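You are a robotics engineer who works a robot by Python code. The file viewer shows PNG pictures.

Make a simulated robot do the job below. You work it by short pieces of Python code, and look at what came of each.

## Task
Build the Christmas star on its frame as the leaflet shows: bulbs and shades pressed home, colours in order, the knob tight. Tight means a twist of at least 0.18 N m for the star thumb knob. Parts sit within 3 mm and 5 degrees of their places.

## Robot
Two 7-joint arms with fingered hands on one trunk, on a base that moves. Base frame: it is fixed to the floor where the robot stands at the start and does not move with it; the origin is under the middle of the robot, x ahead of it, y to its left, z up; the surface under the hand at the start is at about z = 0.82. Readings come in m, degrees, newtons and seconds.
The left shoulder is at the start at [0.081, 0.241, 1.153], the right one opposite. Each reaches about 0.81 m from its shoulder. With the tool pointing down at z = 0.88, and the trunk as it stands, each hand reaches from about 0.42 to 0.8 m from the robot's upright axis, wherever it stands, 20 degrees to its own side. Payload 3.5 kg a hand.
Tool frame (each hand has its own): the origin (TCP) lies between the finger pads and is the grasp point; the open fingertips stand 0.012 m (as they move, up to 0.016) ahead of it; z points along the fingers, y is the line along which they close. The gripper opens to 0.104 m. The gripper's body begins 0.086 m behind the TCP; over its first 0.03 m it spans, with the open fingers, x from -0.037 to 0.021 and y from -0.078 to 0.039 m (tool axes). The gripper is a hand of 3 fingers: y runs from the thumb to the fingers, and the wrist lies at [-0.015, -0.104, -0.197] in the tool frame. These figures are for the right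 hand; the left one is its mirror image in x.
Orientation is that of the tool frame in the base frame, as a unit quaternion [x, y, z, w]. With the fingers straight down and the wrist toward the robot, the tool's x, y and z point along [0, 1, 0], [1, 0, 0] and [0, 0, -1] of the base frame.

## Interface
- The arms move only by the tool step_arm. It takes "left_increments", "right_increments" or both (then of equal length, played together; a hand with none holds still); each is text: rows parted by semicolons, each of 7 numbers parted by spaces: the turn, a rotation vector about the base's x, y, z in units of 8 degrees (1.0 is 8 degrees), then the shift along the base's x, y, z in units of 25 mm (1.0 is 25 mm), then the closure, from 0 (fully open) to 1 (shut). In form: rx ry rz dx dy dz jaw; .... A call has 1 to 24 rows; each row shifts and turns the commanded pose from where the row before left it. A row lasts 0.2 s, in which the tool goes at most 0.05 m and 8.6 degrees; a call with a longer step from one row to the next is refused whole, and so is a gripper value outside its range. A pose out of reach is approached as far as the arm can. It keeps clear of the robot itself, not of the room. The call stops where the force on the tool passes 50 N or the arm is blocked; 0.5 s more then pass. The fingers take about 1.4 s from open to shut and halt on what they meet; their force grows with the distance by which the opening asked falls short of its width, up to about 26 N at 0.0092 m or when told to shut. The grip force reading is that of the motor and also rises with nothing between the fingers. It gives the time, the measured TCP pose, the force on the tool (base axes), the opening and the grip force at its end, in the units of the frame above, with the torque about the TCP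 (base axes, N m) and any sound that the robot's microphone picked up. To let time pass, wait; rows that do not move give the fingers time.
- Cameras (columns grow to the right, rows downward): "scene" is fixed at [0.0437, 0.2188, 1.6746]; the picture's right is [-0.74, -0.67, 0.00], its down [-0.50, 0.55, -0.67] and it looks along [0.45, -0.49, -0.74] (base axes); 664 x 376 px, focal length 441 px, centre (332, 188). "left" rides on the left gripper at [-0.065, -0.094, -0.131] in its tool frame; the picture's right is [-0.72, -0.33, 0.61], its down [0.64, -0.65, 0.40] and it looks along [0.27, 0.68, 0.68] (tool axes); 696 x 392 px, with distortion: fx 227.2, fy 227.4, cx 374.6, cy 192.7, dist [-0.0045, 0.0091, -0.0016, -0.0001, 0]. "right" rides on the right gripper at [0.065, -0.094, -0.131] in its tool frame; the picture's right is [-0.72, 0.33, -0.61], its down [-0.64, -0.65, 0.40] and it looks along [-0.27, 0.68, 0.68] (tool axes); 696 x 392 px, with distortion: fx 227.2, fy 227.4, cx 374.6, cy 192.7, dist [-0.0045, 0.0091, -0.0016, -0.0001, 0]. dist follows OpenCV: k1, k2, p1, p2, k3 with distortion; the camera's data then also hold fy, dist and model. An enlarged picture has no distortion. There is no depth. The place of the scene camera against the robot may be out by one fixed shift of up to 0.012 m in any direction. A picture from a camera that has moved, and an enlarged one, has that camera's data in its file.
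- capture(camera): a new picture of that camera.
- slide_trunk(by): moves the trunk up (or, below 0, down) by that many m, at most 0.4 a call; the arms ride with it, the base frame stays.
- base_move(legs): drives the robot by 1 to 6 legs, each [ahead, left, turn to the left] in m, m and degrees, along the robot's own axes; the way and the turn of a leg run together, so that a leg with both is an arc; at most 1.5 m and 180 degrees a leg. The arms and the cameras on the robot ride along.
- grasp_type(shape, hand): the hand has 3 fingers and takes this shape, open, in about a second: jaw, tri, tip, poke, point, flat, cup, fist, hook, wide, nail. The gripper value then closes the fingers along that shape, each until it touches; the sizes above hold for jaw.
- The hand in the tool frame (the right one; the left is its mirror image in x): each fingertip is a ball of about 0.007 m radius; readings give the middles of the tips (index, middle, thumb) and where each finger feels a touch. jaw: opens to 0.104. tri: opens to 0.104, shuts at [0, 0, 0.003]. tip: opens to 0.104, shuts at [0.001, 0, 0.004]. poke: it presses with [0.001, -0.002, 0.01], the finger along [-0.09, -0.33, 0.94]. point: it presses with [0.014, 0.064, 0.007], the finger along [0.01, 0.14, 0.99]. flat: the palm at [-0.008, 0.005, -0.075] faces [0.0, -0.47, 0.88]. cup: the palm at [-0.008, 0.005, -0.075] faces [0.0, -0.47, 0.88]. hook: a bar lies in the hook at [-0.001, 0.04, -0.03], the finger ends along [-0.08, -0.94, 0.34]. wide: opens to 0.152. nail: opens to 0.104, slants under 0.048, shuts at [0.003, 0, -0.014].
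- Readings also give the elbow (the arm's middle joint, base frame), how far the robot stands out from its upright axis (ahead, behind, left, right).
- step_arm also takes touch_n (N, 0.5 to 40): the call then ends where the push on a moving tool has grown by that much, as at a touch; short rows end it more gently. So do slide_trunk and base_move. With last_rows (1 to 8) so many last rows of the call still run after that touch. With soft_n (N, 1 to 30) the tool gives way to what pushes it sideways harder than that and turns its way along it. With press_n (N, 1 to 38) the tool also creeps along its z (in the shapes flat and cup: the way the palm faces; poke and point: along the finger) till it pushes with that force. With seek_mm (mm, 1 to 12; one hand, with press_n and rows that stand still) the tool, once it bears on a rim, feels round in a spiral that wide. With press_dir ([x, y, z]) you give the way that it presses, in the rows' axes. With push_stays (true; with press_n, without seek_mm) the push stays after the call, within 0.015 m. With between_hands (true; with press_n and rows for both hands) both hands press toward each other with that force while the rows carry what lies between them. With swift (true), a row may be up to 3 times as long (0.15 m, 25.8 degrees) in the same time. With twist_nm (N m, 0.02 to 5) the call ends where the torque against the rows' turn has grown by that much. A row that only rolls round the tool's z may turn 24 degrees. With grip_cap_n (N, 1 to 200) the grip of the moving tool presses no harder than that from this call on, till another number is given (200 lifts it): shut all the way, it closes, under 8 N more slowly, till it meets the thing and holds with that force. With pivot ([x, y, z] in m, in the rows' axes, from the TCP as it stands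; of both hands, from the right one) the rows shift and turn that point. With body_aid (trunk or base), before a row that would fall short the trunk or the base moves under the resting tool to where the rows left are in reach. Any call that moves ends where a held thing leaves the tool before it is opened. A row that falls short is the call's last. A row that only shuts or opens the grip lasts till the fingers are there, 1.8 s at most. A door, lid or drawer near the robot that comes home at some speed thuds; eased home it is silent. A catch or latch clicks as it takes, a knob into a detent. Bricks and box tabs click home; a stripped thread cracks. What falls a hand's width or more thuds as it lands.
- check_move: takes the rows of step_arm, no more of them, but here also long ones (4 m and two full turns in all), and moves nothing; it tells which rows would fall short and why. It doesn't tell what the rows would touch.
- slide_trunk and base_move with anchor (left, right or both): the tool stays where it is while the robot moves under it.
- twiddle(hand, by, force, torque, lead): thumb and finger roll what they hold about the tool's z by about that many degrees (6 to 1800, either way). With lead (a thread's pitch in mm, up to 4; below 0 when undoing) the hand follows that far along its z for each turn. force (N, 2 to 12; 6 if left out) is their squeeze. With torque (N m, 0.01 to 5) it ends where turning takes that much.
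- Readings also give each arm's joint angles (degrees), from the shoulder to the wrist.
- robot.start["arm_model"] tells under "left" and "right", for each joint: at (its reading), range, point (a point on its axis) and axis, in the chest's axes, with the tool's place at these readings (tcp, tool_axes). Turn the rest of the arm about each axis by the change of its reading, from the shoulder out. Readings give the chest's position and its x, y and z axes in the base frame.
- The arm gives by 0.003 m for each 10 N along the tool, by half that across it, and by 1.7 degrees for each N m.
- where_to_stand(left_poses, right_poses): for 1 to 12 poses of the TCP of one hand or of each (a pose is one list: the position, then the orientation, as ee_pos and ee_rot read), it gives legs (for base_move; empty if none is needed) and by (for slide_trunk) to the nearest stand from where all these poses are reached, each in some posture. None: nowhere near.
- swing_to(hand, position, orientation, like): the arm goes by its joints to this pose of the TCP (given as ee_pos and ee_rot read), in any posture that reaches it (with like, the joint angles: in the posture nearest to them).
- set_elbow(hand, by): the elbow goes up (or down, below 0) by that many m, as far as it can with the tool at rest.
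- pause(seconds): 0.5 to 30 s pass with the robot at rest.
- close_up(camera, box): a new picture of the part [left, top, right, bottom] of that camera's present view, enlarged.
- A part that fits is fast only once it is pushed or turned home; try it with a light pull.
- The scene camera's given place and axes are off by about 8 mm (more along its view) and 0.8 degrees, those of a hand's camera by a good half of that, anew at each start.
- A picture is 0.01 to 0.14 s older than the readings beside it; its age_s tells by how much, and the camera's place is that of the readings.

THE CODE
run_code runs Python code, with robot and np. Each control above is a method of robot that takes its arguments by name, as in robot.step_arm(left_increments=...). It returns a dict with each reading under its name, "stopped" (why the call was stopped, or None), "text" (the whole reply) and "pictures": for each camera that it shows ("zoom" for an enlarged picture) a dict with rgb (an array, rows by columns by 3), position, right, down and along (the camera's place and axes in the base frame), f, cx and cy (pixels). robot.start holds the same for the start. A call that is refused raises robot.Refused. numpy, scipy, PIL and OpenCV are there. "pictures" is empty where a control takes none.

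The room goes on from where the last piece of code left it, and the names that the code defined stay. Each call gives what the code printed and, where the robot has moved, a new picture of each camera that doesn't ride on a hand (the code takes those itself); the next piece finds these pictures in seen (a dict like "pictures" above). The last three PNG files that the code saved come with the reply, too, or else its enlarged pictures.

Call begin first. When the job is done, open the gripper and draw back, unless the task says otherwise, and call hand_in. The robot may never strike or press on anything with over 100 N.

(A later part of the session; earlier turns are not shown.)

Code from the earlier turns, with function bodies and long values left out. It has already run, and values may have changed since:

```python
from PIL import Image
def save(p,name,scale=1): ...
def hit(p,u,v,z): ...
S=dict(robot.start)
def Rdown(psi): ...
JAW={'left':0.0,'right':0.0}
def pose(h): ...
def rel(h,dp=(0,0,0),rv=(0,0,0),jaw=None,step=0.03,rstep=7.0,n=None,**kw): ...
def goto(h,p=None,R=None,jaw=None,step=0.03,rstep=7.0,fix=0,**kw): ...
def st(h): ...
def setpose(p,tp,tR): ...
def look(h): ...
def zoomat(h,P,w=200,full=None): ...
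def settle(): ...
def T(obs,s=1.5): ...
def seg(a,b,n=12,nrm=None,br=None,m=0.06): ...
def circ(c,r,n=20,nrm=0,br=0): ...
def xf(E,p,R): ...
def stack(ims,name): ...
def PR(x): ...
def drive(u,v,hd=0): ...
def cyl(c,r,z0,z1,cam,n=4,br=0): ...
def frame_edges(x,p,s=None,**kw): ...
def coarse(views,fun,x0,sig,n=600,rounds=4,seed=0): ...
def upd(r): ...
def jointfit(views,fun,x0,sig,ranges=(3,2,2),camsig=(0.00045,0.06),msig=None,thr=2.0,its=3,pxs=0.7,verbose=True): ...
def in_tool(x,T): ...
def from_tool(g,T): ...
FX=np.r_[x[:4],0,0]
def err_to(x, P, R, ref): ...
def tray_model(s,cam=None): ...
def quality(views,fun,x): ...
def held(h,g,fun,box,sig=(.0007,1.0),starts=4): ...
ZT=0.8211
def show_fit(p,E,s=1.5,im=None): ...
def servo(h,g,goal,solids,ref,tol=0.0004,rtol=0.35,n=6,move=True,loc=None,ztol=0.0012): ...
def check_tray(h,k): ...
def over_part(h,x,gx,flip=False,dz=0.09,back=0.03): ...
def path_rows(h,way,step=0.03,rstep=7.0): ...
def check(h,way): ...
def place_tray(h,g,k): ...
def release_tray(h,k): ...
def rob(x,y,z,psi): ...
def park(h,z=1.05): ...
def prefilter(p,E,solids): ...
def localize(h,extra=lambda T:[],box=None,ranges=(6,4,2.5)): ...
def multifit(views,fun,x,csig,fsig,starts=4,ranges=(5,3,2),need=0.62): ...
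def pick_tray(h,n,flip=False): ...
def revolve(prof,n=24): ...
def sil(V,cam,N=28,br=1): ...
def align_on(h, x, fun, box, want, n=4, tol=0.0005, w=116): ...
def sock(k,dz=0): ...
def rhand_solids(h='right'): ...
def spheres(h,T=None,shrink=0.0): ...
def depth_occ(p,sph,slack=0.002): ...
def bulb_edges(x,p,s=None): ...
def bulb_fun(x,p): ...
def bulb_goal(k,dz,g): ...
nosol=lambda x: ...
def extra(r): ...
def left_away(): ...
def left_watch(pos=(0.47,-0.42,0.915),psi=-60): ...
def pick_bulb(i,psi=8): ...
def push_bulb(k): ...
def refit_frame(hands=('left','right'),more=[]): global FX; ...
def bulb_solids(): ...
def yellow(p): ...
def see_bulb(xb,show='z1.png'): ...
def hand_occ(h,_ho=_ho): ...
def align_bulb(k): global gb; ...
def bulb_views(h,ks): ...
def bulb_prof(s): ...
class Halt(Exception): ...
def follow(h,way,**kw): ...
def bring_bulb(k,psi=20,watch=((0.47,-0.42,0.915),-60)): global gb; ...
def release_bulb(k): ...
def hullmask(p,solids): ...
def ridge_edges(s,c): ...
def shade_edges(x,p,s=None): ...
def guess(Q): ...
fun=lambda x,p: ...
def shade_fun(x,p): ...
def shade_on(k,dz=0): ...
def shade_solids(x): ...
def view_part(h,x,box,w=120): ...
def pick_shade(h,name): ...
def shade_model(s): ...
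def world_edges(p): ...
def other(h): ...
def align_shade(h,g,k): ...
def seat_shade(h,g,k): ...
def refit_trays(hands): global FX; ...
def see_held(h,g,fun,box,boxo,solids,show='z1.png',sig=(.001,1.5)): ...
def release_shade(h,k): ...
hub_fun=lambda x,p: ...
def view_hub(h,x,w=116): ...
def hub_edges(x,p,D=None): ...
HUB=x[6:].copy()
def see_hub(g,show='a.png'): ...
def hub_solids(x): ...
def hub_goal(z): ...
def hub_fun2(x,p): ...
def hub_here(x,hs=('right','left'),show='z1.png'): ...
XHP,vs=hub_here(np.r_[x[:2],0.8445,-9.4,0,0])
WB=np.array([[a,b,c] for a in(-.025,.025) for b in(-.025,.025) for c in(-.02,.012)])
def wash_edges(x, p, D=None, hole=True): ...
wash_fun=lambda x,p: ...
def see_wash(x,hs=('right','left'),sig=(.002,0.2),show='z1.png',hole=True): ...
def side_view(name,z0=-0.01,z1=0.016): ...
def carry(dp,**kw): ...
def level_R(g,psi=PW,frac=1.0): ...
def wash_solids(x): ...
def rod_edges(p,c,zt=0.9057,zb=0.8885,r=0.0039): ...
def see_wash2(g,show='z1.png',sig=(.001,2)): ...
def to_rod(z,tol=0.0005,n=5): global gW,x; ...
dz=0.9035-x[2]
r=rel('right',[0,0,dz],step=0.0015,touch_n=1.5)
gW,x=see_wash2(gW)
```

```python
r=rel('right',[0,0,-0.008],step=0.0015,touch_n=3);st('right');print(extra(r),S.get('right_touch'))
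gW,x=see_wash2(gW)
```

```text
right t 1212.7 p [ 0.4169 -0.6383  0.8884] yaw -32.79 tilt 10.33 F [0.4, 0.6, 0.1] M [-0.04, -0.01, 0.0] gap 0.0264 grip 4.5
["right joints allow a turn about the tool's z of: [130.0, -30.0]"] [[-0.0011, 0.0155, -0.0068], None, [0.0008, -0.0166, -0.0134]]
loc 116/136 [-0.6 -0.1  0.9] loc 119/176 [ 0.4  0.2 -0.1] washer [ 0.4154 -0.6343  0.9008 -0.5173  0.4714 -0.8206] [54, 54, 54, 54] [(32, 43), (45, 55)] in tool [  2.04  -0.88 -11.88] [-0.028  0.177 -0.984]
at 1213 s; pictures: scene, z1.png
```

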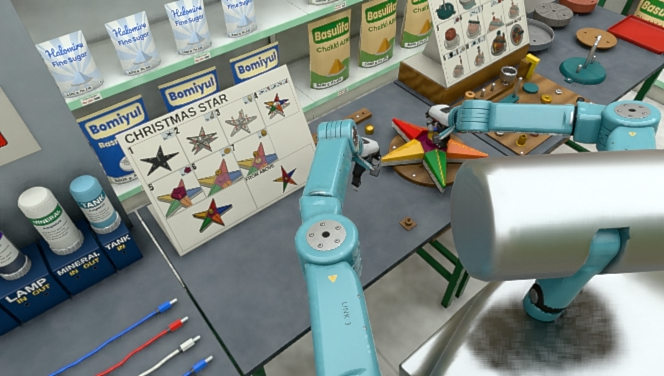

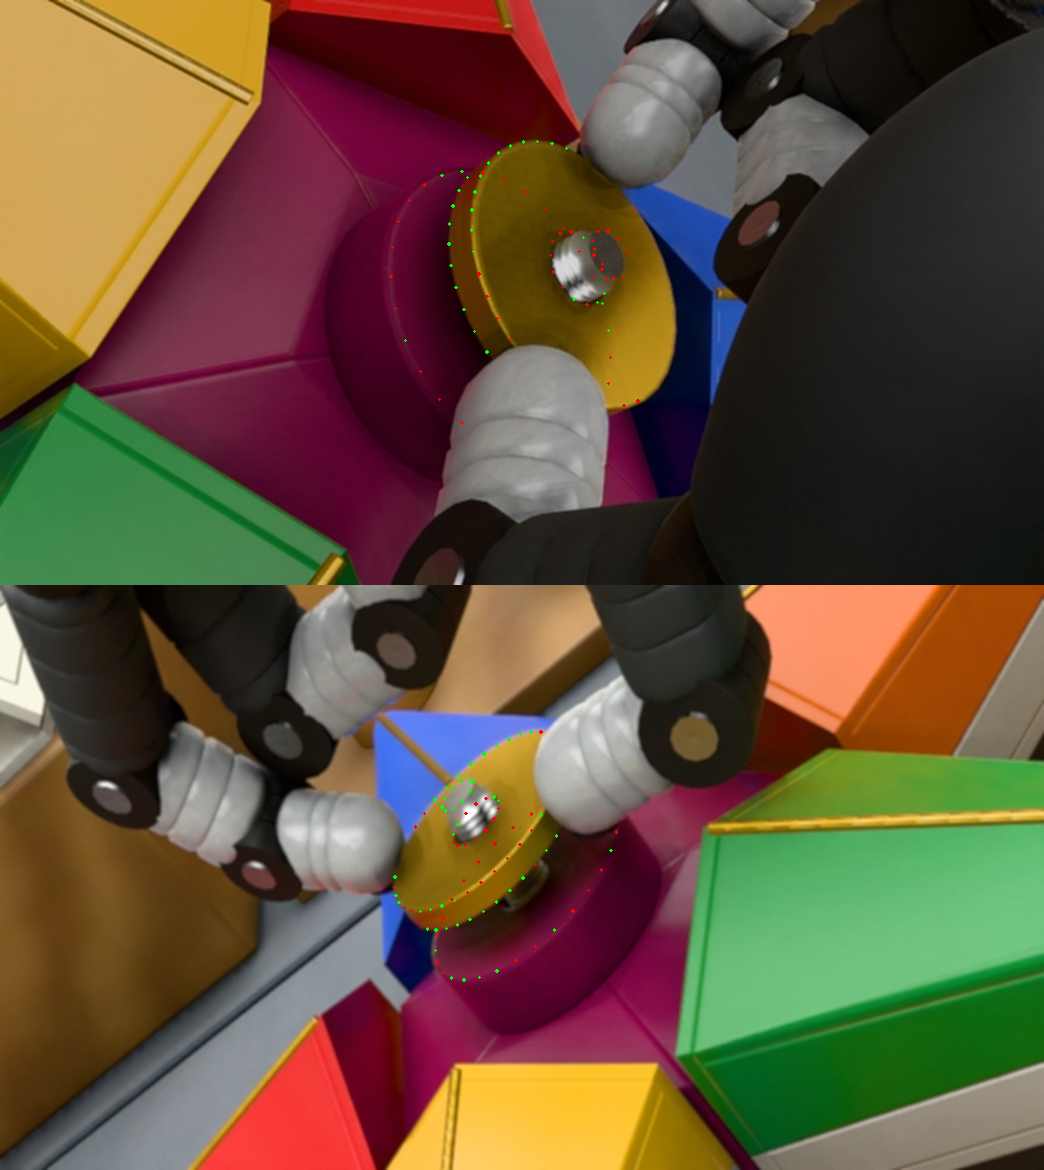

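```python
r=rel('right',[0,0,-0.0025],step=0.001,touch_n=2.5);st('right')
r=rel('right',jaw=0.62,n=1);settle();st('right');print(extra(r),S.get('right_touch'))
stack([Image.fromarray(zoomat(h,np.r_[FX[:2],0.895]+WB,w=116)['rgb']).resize((1044,588)) for h in('right','left')],'a.png')
```

```text
right t 1214.2 p [ 0.4159 -0.6381  0.887 ] yaw -32.78 tilt 10.44 F [-0.2, 0.9, -0.3] M [0.0, -0.01, -0.01] gap 0.0263 grip 5.1
right t 1215.9 p [ 0.416  -0.6381  0.887 ] yaw -32.78 tilt 10.44 F [-0.4, 0.6, 0.5] M [0.0, -0.01, 0.0] gap 0.0408 grip 0.1
["right joints allow a turn about the tool's z of: [130.0, -30.0]"] None
at 1216 s; pictures: scene, a.png
```

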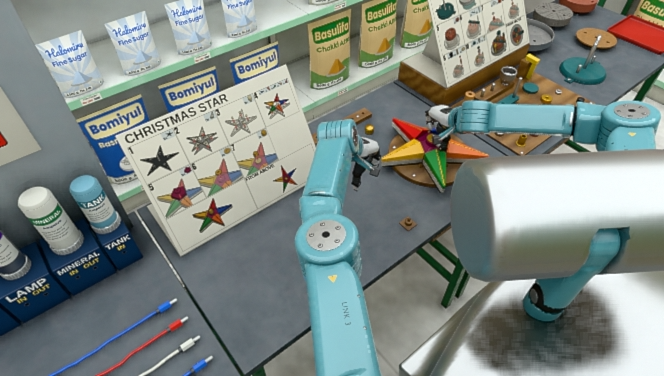

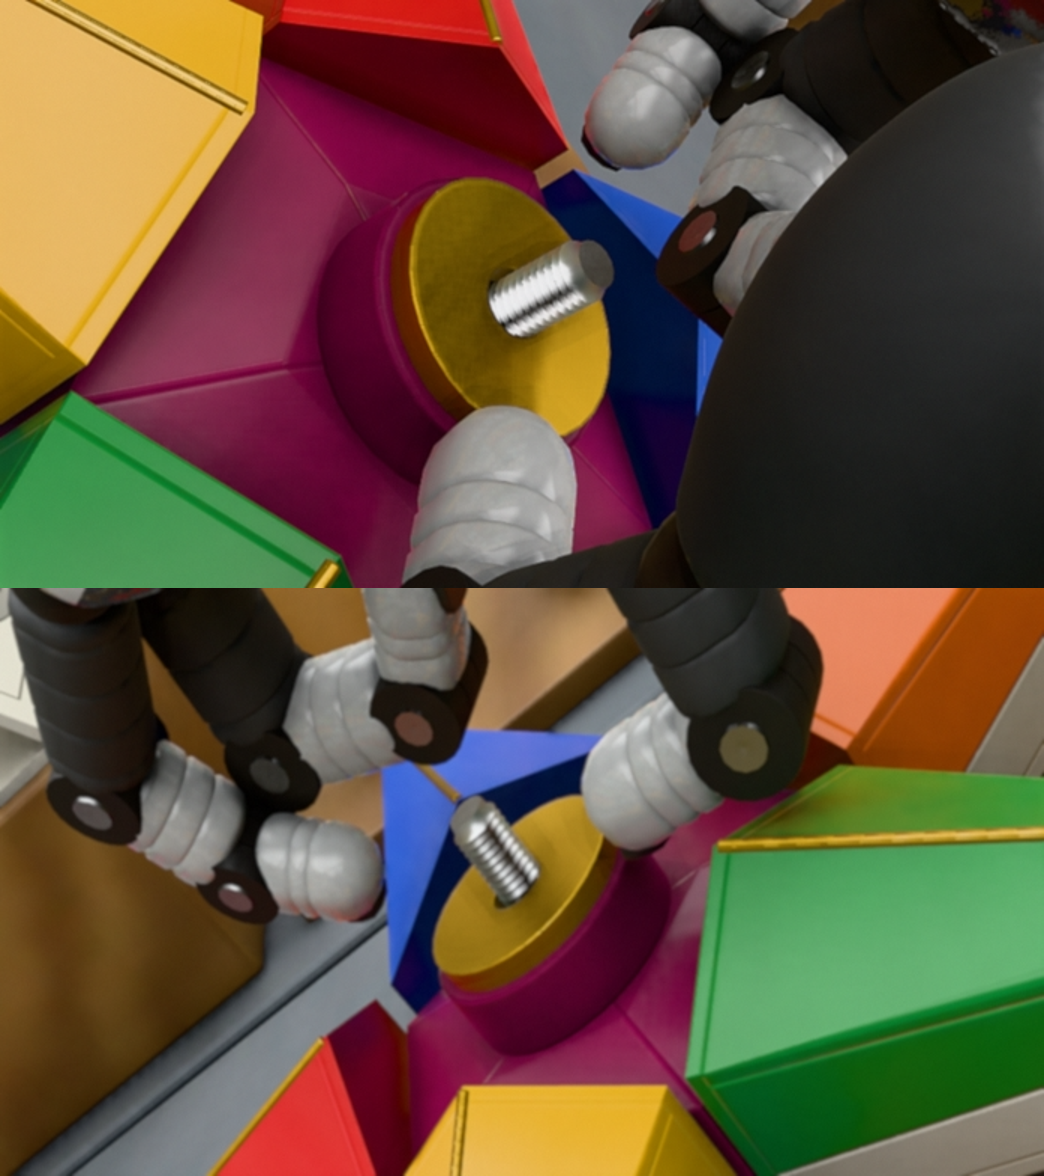

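```python
rel('right',[0,0,0.02],step=0.005);
follow('right',[(pose('right')[0]+[0,0,0.05],pose('right')[1])])
follow('left',[(np.array([0.43,-0.30,0.96]),Rdown(-70)),(np.array([0.36,-0.06,0.99]),Rdown(-45))])
follow('right',[(np.array([0.42,-0.48,0.98]),Rdown(-5))])
upd(robot.grasp_type(shape='tri',hand='right'));JAW['right']=0;rel('right',jaw=0.55,n=1)
drive(0.04,-0.265);st('right');st('left')
K0=np.array([0.605,-0.605,ZT])
follow('right',[(np.array([0.595,-0.61,0.97]),Rdown(0)),(np.array([0.605,-0.605,0.895]),Rdown(0))])
KB=np.array([[a,b,c] for a in(-.02,.02) for b in(-.02,.02) for c in(0,.025)])
wl=[(np.array([0.50,-0.36,0.97]),Rdown(-55)),(np.array([0.53,-0.42,0.90]),Rdown(-60))];check('left',wl)
save(look('left'),'b.png',1.5)
save(zoomat('right',K0+KB,w=116),'a.png',1.5)
```

```text
right q [96.1, 73.7, -89.9, 103.1, 45.4, -63.5, 64.1] elbow [0.0262, -0.6353, 1.147]
left q [114.8, 49.4, -99.3, 134.4, 68.2, -61.7, 57.0] elbow [0.2812, 0.3073, 1.2049]
right q [101.0, 64.5, -87.1, 109.6, 66.3, -66.6, 45.3] elbow [0.0719, -0.6232, 1.1627]
base [-0.0109, -0.2709, -9.6] [ 0.035 -0.269] None
right t 1227.6 p [ 0.485  -0.6619  0.9821] yaw -5.43 tilt 0.41 F [-0.5, 0.0, 0.6] M [-0.01, 0.0, 0.02] gap 0.0468 grip 0.0
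left t 1227.6 p [ 0.4253 -0.2388  0.9902] yaw -45.69 tilt 0.16 F [0.4, -0.1, 0.4] M [0.01, -0.04, -0.03] gap 0.0521 grip 0.0
right q [91.4, 39.2, -89.1, 77.7, 63.4, -53.1, 36.9] elbow [0.2476, -0.7307, 1.1245]
check: every row is in reach
left fingertips at the last pose, as now bent (base frame): [[0.54, -0.454, 0.896], [0.555, -0.445, 0.896], [0.513, -0.39, 0.897]]
at 1230 s; pictures: scene, b.png, a.png
```

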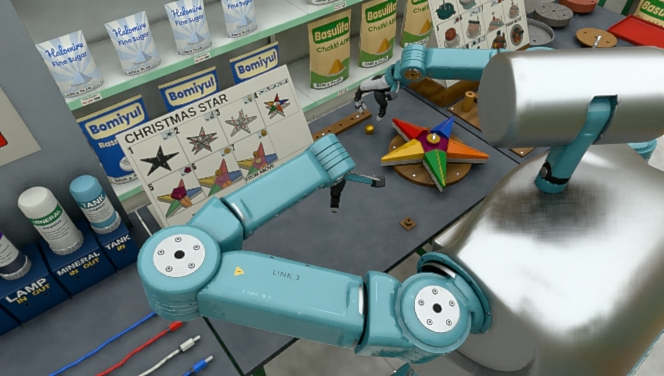

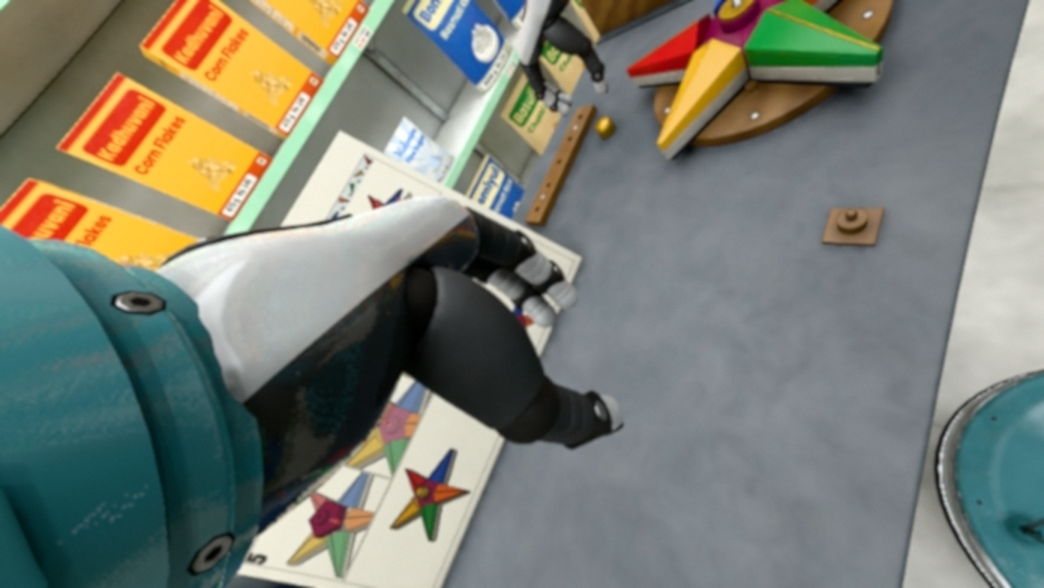

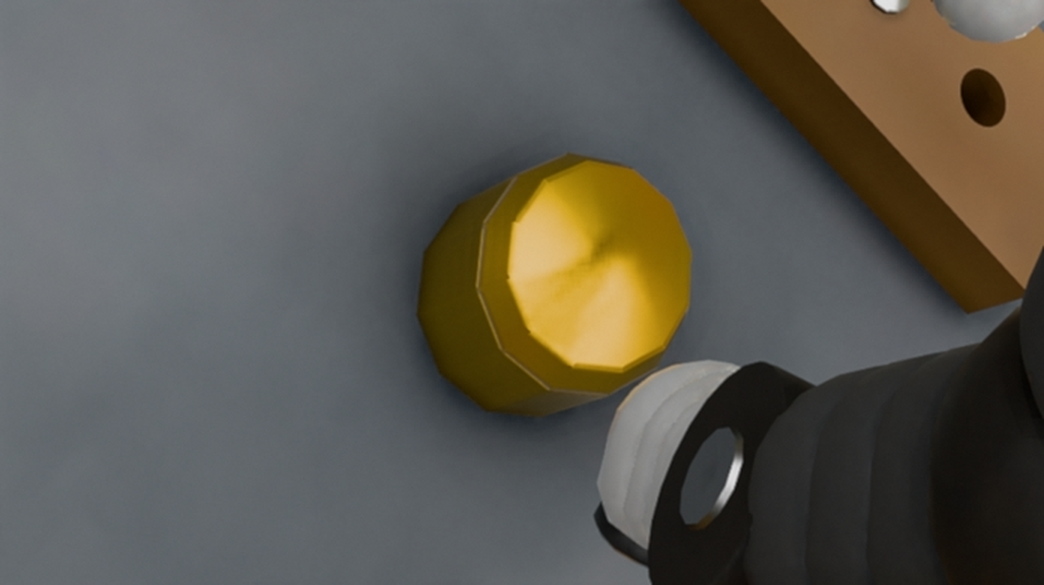

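```python
follow('left',[(np.array([0.49,-0.35,0.96]),Rdown(-50)),(np.array([0.505,-0.395,0.885]),Rdown(-50))]);settle()
KV=[zoomat(h,K0+KB,w=116) for h in('right','left')]
stack([Image.fromarray(v['rgb']).resize((1044,588),Image.LANCZOS) for v in KV],'a.png')
```

```text
left q [99.4, 16.7, -103.6, 95.1, 59.6, -49.7, 51.9] elbow [0.4108, -0.038, 1.1483]
at 1234 s; pictures: scene, a.png
```

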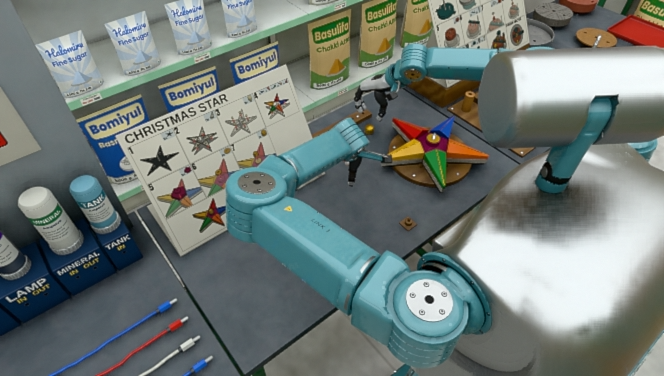

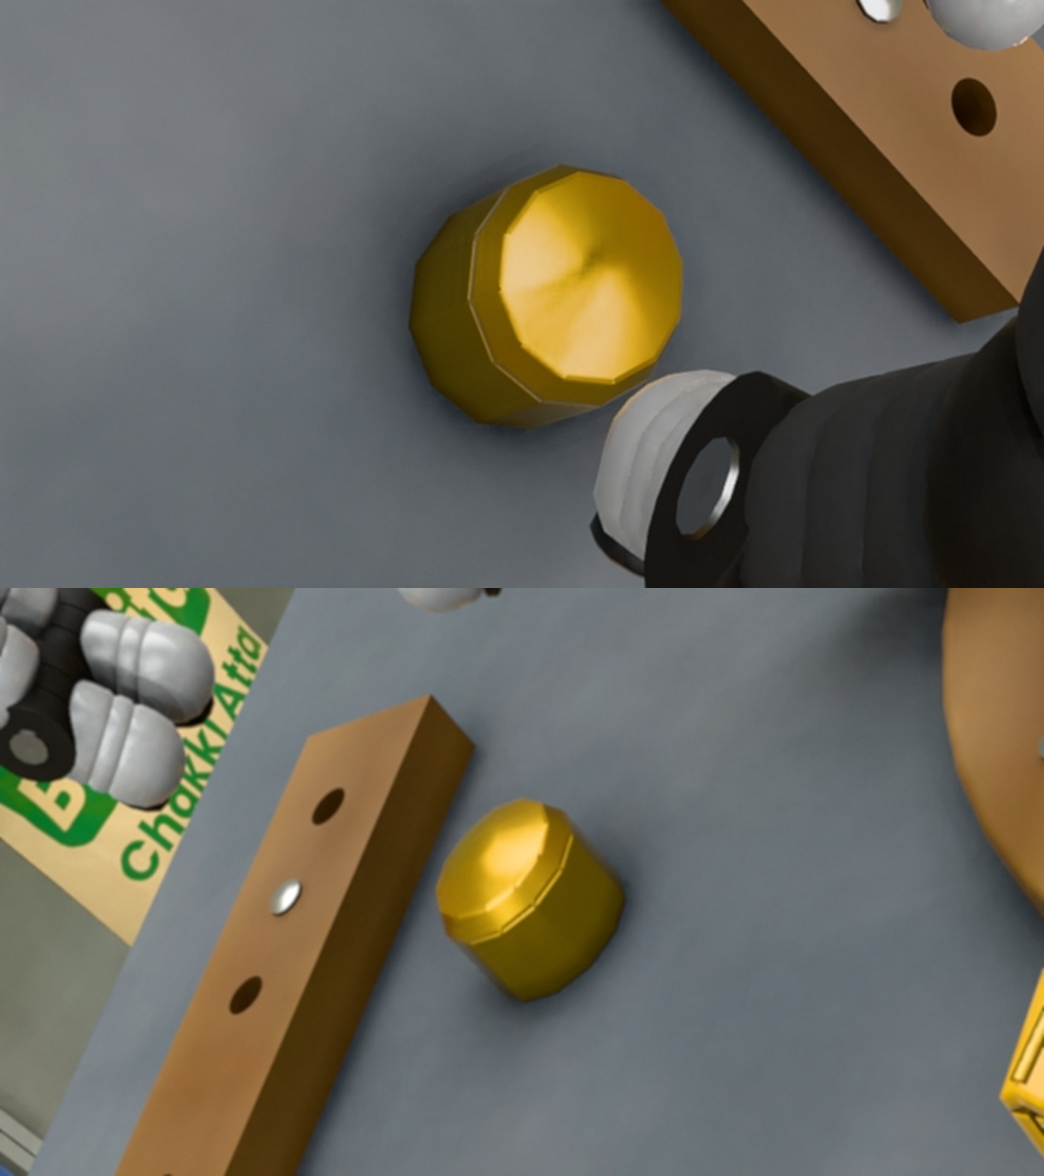

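```python
R_,L_=KV
top,e=T([(R_,590,266),(L_,493,853-588)]);print(top,e)
def knob_edges(x,p,D=None):
    # origin at the centre of the underside; corners at yaw+30k
    r0,h0,r1,h1=KNOB if D is None else D
    P,R=PR(x);cam=R.T@(p['position']-P);E=[]
    cor=lambda r,k,z:np.array([r*np.cos(np.radians(30*k)),r*np.sin(np.radians(30*k)),z])
    N=[np.array([np.cos(np.radians(30*k+15)),np.sin(np.radians(30*k+15)),0]) for k in range(12)]
    face=[(cam-cor(r0,k,0))@N[k]>0 for k in range(12)]
    for k in range(12):
        n=N[k];nc=n*(h1-h0)+np.array([0,0,r0-r1]);nc/=np.linalg.norm(nc);cone=(cam-cor(r0,k,h0))@nc>0
        hide=-cam/np.linalg.norm(cam)
        E.append(seg(cor(r0,k,0),cor(r0,k+1,0),3,None if face[k] else hide,m=0.2))
        E.append(seg(cor(r0,k,h0),cor(r0,k+1,h0),3,None if cone else hide,m=0.2))
        E.append(seg(cor(r1,k,h1),cor(r1,k+1,h1),3,m=0.2))
        E.append(seg(cor(r0,k,0),cor(r0,k,h0),5,None if face[k]!=face[k-1] else hide,m=0.15))
    return xf(np.vstack(E),P,R)
# corners picked by hand in the right view
for u,v in[(470,302),(490,362),(537,402),(500,287),(522,342),(564,378),(613,383),(411,322),(432,382),(478,423)]:
    print([((hit(R_,u/1.5,v/1.5,z)-top)[:2]*1000).round(1) for z in(ZT,ZT+0.018,ZT+0.022)])
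```

```text
[ 0.60666366 -0.60644081  0.84175133] 0.0009099065579904779
[array([-1.9,  4.2]), array([-9.5,  9.8]), array([-11.2,  11. ])]
[array([-6.3, -1.6]), array([-13.6,   4.4]), array([-15.2,   5.8])]
[array([-7. , -9.3]), array([-14.2,  -2.6]), array([-15.8,  -1.1])]
[array([1.8, 1.9]), array([-6.2,  7.6]), array([-7.9,  8.9])]
[array([-2.1, -4. ]), array([-9.8,  2.3]), array([-11.4,   3.7])]
[array([ -2.7, -11. ]), array([-10.3,  -4.1]), array([-12. ,  -2.6])]
[array([  0.3, -17.1]), array([-7.5, -9.6]), array([-9.3, -8. ])]
[array([-7.9,  9.3]), array([-15. ,  14.4]), array([-16.5,  15.5])]
[array([-12.1,   3.4]), array([-18.8,   9. ]), array([-20.3,  10.3])]
[array([-13.,  -4.]), array([-19.6,   2.3]), array([-21.1,   3.7])]
at 1234 s; pictures: none, as the robot has not moved
```

```python
KNOB=np.array([0.014,0.015,0.0125,0.0195])
x0=np.r_[top[0]+0.00085,top[1]-0.0017,ZT,8.5,0,0,KNOB]
vs0=[depth_occ(v,[spheres('right')]) for v in KV]
x,sd,vs,info=jointfit(vs0,lambda x,p:knob_edges(x[:6],p,x[6:]),x0,[.001,.001,0.0003,2,0,0,.0005,.001,.001,.001],ranges=(8,5,3,2),camsig=(0.0006,0.08))
print(x.round(4),sd.round(4),info['d'].round(4))
stack([show_fit(p,knob_edges(x[:6],p,x[6:])) for p in vs],'b.png');KNOB=x[6:].copy();XK=x[:6].copy()
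```

```text
inl ['83/86', '73/82'] med 0.19
[ 0.6074 -0.6075  0.821  11.014   0.      0.      0.0139  0.0153  0.012
  0.0197] [5.000e-04 5.000e-04 3.000e-04 4.595e-01 0.000e+00 0.000e+00 0.000e+00
 1.000e-04 0.000e+00 1.000e-04] [[-0.0002 -0.      0.0003  0.0005 -0.0002 -0.    ]
 [ 0.0002 -0.0002  0.0001  0.0001  0.0004  0.0001]]
at 1234 s; pictures: b.png
```

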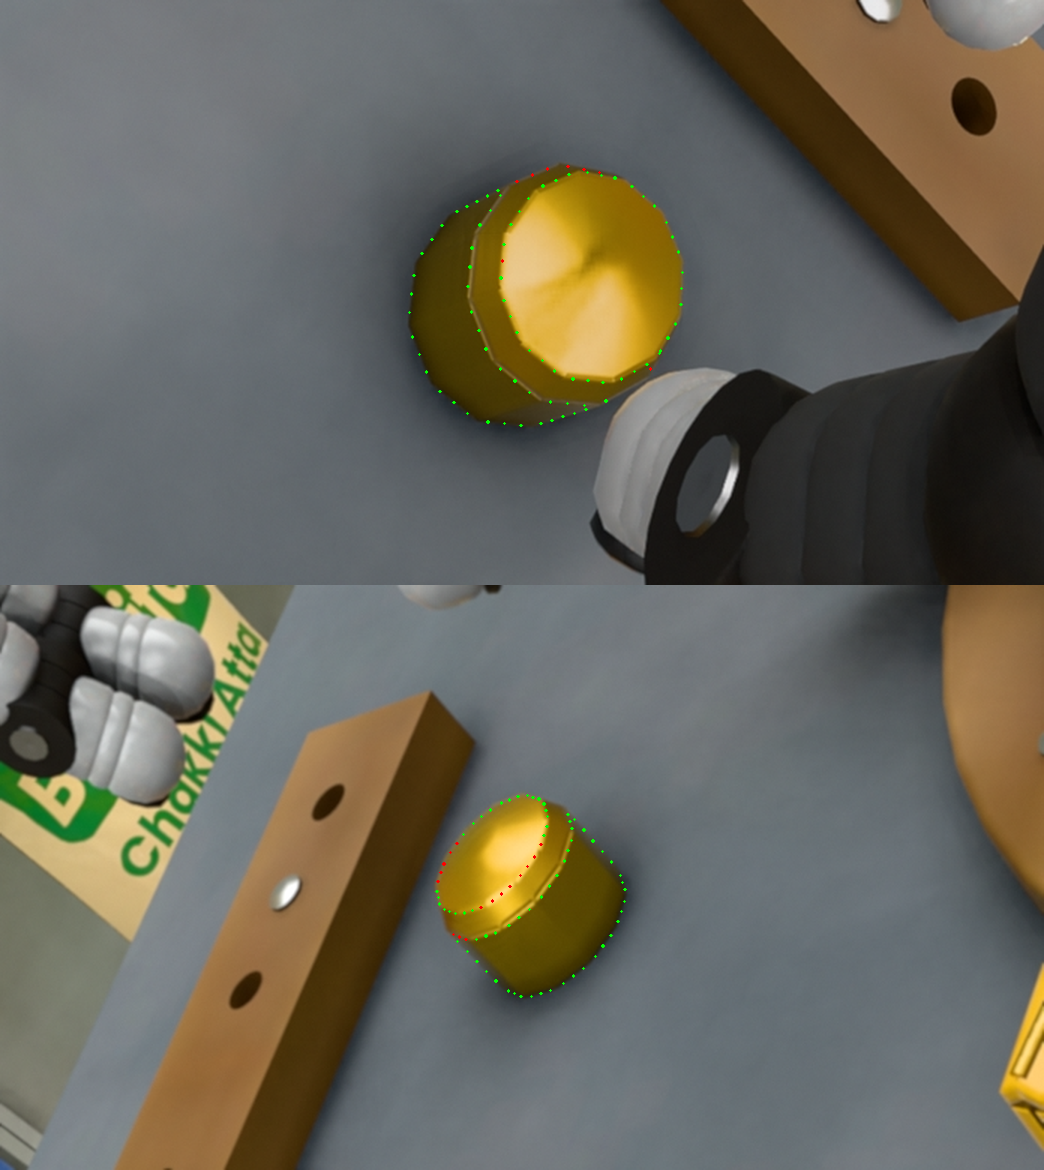

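```python
print([hit(R_,u/1.5,v/1.5,ZT).round(4) for u,v in[(958,321),(662,0)]],T([(R_,1020,303),(L_,431,694-588)]))
PK=-4;Rg=Rdown(PK);c=np.r_[XK[:2],0]+Rg[:,1]*0.0012
goto('right',np.r_[c[:2],0.862],Rg,jaw=0.61,step=0.012,fix=1);settle();st('right')
knob_fun=lambda x,p:knob_edges(x,p)
def see_knob(x,hs=('right','left'),sig=(.0015,1.0,5),show='z1.png',loc=False,g=None,extraE=None,hide=None):
    settle()
    if loc:
        Ts={h:localize(h,lambda T:hub_solids(XHP)+knob_solids(x)+(rhand_solids('right') if h=='left' else []))[0] for h in hs}
        if g is not None: x=from_tool(g,Ts['right'])
        sp=[spheres('right',Ts.get('right'),0.0005)]
        vs=[depth_occ(setpose(zoomat(h,x[:3]+KB,w=116),*Ts[h]),sp) for h in hs];cs=(0.0002,0.02)
    else:
        if g is not None: x=from_tool(g,pose('right'))
        sp=[spheres('right',None,0.0005)];vs=[depth_occ(zoomat(h,x[:3]+KB,w=116),sp) for h in hs];cs=(0.00045,0.06)
    best=[]
    for s in range(5):
        x0=x if s==0 else coarse(vs,knob_fun,x,[sig[0]*.6]*3+[sig[2],sig[1],sig[1]],n=150,seed=s)
        xx,sd,v2,info=jointfit(vs,knob_fun,x0,[sig[0]]*3+[sig[2],sig[1],sig[1]],ranges=(8,5,3,2),camsig=cs,verbose=False);best.append((quality(v2,knob_fun,xx),xx,v2,info['inl']))
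    best.sort(key=lambda a:-a[0]);q,xx,v2,inl=best[0];g2=in_tool(xx,Ts['right'] if loc and 'right' in Ts else v2[0]['T'])
    print('knob',xx.round(4),[round(b[0]) for b in best],[(int(a),int(b)) for a,b in inl],'in tool',(g2[0]*1000).round(2),g2[1][:,2].round(3))
    stack([show_fit(p,knob_fun(xx,p) if extraE is None else np.vstack([knob_fun(xx,p),extraE(p)])) for p in v2],show);return g2,xx
def knob_solids(x):
    P,R=PR(x);return [P+revolve([(-.002,.016),(0.022,.016)],12)@R.T]
gK,x=see_knob(XK,sig=(.0015,0.2,1))
```

```text
[array([ 0.6444, -0.668 ,  0.8211]), array([ 0.6555, -0.6046,  0.8211])] (array([ 0.6439436 , -0.66754121,  0.83520172]), np.float64(0.00012431950363235513))
right t 1235.7 p [ 0.6094 -0.6101  0.8632] yaw -4.30 tilt 0.34 F [0.3, -0.1, -0.2] M [0.0, -0.01, 0.0] gap 0.0419 grip 0.0
knob [ 0.6078 -0.6077  0.8213 10.9984 -0.0221 -0.3755] [113, 113, 113, 112, 109] [(66, 74), (72, 82)] in tool [ 2.02 -2.06 41.56] [ 0.001  0.003 -1.   ]
at 1236 s; pictures: scene, z1.png
```

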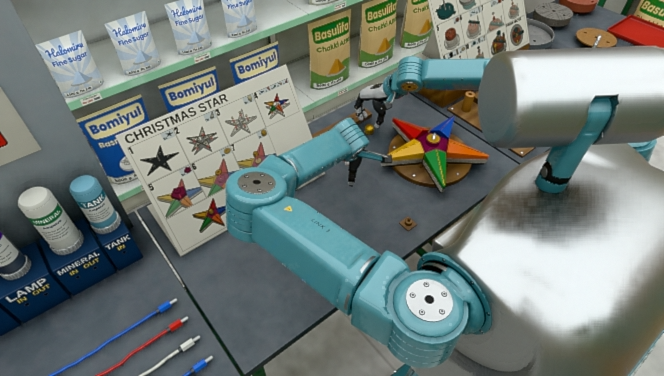

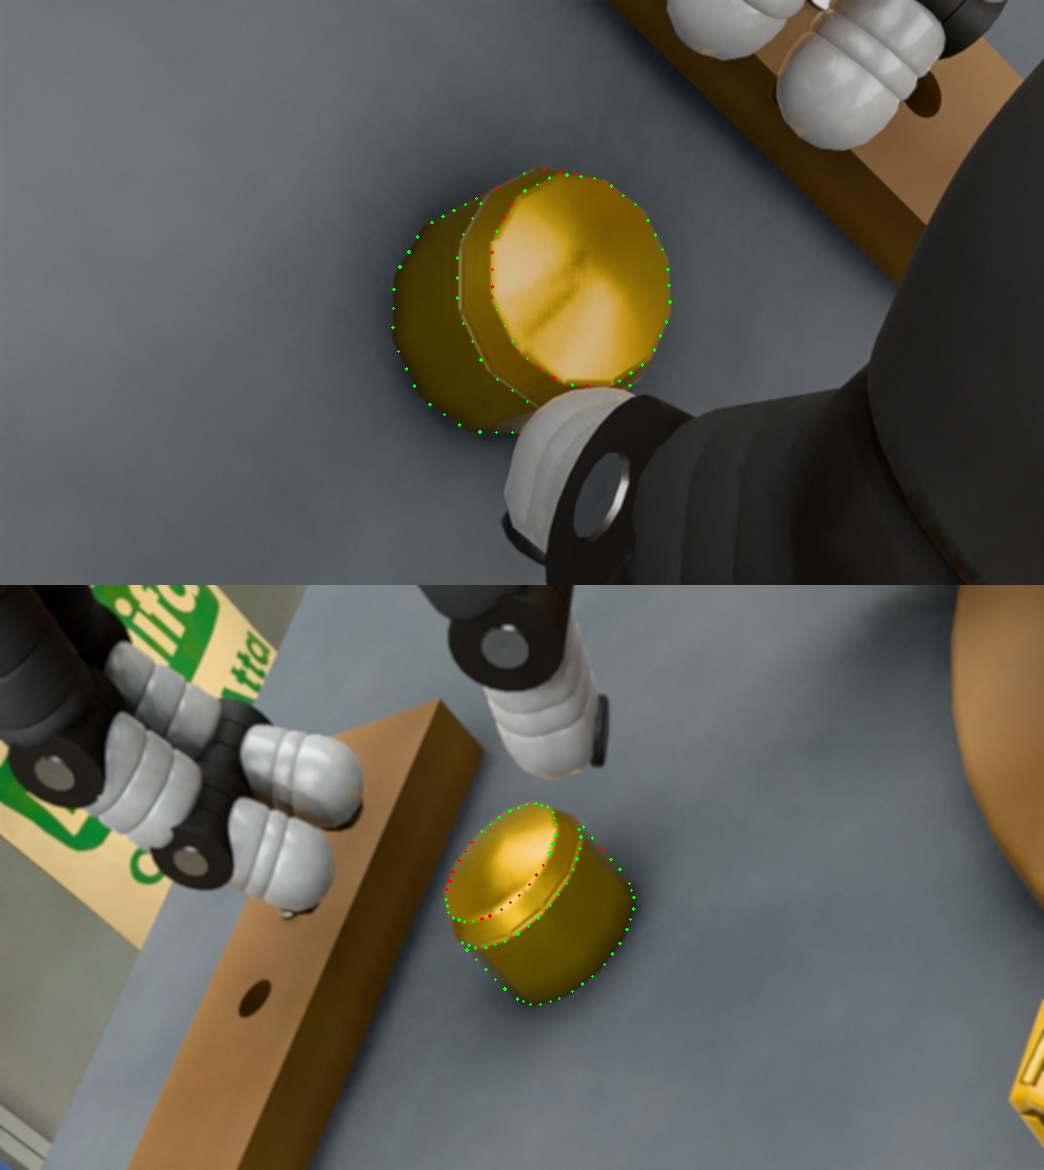

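```python
def center_on(g,tgt,gain=1.0):
    pp,RR=pose('right');return RR@(g[0]-np.array(tgt))*gain
r=rel('right',center_on(gK,[0,-0.0012,0.018]),step=0.005,touch_n=3);st('right');gK,x=see_knob(x,sig=(.0015,0.2,1))
for i in range(3):
    e=center_on(gK,[0,-0.0012,0.0145])
    if np.linalg.norm(e[:2])<0.0007 and abs(e[2])<0.0008: break
    r=rel('right',e*0.9,step=0.002);st('right');gK,x=see_knob(x,sig=(.0015,0.2,1))
```

```text
right t 1237.7 p [ 0.6099 -0.608   0.838 ] yaw -4.30 tilt 0.34 F [0.2, 0.0, -1.0] M [-0.01, 0.03, 0.03] gap 0.0419 grip 0.1
knob [ 0.6077 -0.6069  0.8211 11.3202 -0.0203 -0.2859] [102, 102, 101, 99, 99] [(72, 84), (61, 75)] in tool [ 1.16 -1.53 17.11] [ 0.     0.002 -1.   ]
right t 1238.9 p [ 0.6101 -0.6058  0.8362] yaw -4.30 tilt 0.34 F [-1.3, 0.3, 0.1] M [-0.04, 0.02, 0.01] gap 0.0419 grip 0.0
knob [ 0.6079 -0.6065  0.8213 11.8628 -0.0315 -0.2475] [95, 94, 94, 94, 93] [(66, 77), (59, 73)] in tool [-0.66 -1.2  15.01] [-0.001  0.002 -1.   ]
at 1239 s; pictures: scene, z1.png
```

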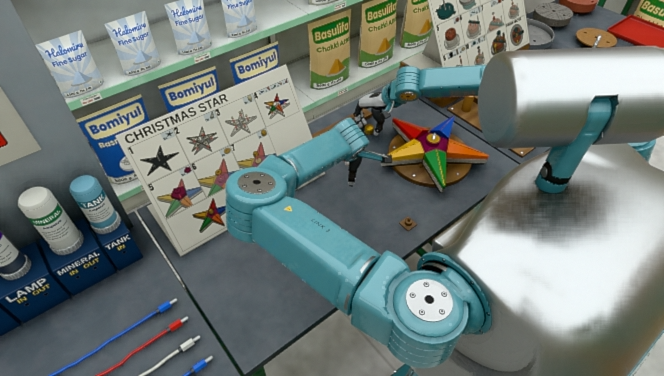

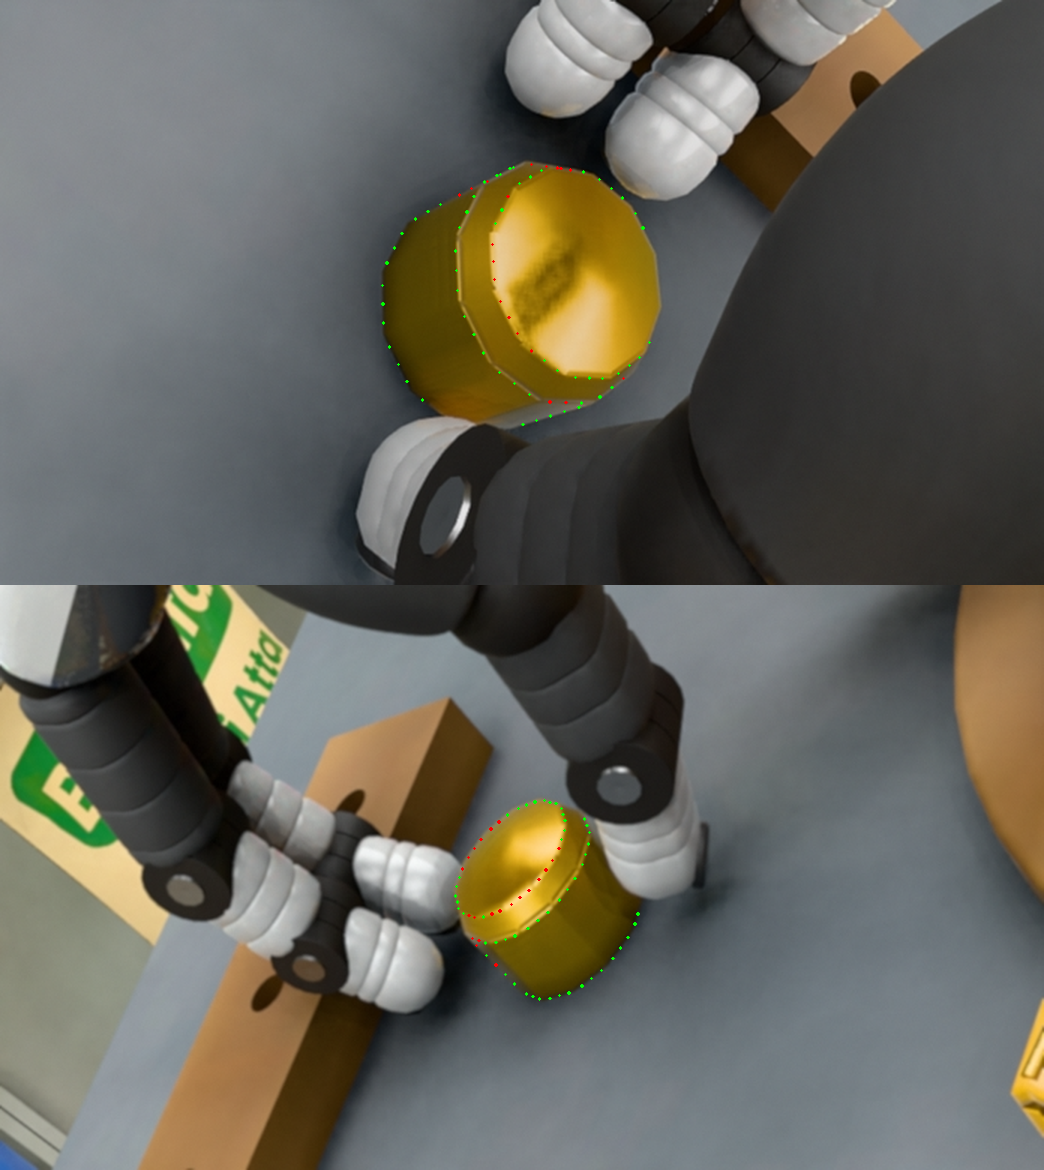

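```python
rel('right',[0,-0.0003,-0.0012]);gK,x=see_knob(x,sig=(.0015,0.2,1))
r=rel('right',jaw=0.9,n=1,grip_cap_n=8);settle();st('right');print(S['right_fingertips'],S.get('right_touch'))
gK,x=see_knob(x,sig=(.0015,1.5,4),show='a.png')
r=rel('right',[0,0,0.006],step=0.003);st('right');print(extra(r),S.get('right_touch'))
if r['stopped']: rel('right',jaw=0.6,n=1)
gK,x=see_knob(x,g=gK,sig=(.0015,1.5,4),show='b.png')
```

```text
knob [ 0.6073 -0.6062  0.8217 11.8733  0.0225 -0.2928] [97, 96, 96, 95, 93] [(65, 76), (64, 76)] in tool [ 0.02 -0.59 13.91] [ 0.     0.003 -1.   ]
right t 1242.2 p [ 0.6083 -0.6058  0.8358] yaw -4.30 tilt 0.34 F [-0.5, 0.0, 0.5] M [0.02, 0.02, -0.05] gap 0.022 grip 7.6
[[0.0083, 0.017, 0.0038], [-0.0092, 0.0173, 0.0028], [-0.0002, -0.019, 0.0028]] [[0.0061, 0.0119, 0.004], [-0.0059, 0.013, 0.003], [0.0008, -0.0128, 0.0022]]
knob [ 0.6079 -0.6064  0.8215 11.5263 -0.3914 -0.9536] [71, 71, 71, 71, 70] [(47, 53), (48, 57)] in tool [-0.13 -0.05 14.28] [ 0.009 -0.007 -1.   ]
right t 1243.5 p [ 0.61   -0.6073  0.8405] yaw -4.30 tilt 0.34 F [-0.3, 0.1, 0.3] M [-0.01, 0.02, 0.01] gap 0.022 grip 7.7
["right joints allow a turn about the tool's z of: [80.0, -60.0]"] [[0.0057, 0.0124, 0.0042], [-0.0062, 0.0126, 0.0032], [-0.0003, -0.0133, 0.0019]]
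knob [ 0.6092 -0.6071  0.8269 10.1615 -0.4562 -0.9681] [70, 70, 70, 70, 68] [(43, 53), (44, 59)] in tool [-0.04 -0.27 14.09] [ 0.01  -0.007 -1.   ]
at 1244 s; pictures: scene, z1.png, a.png, b.png
```

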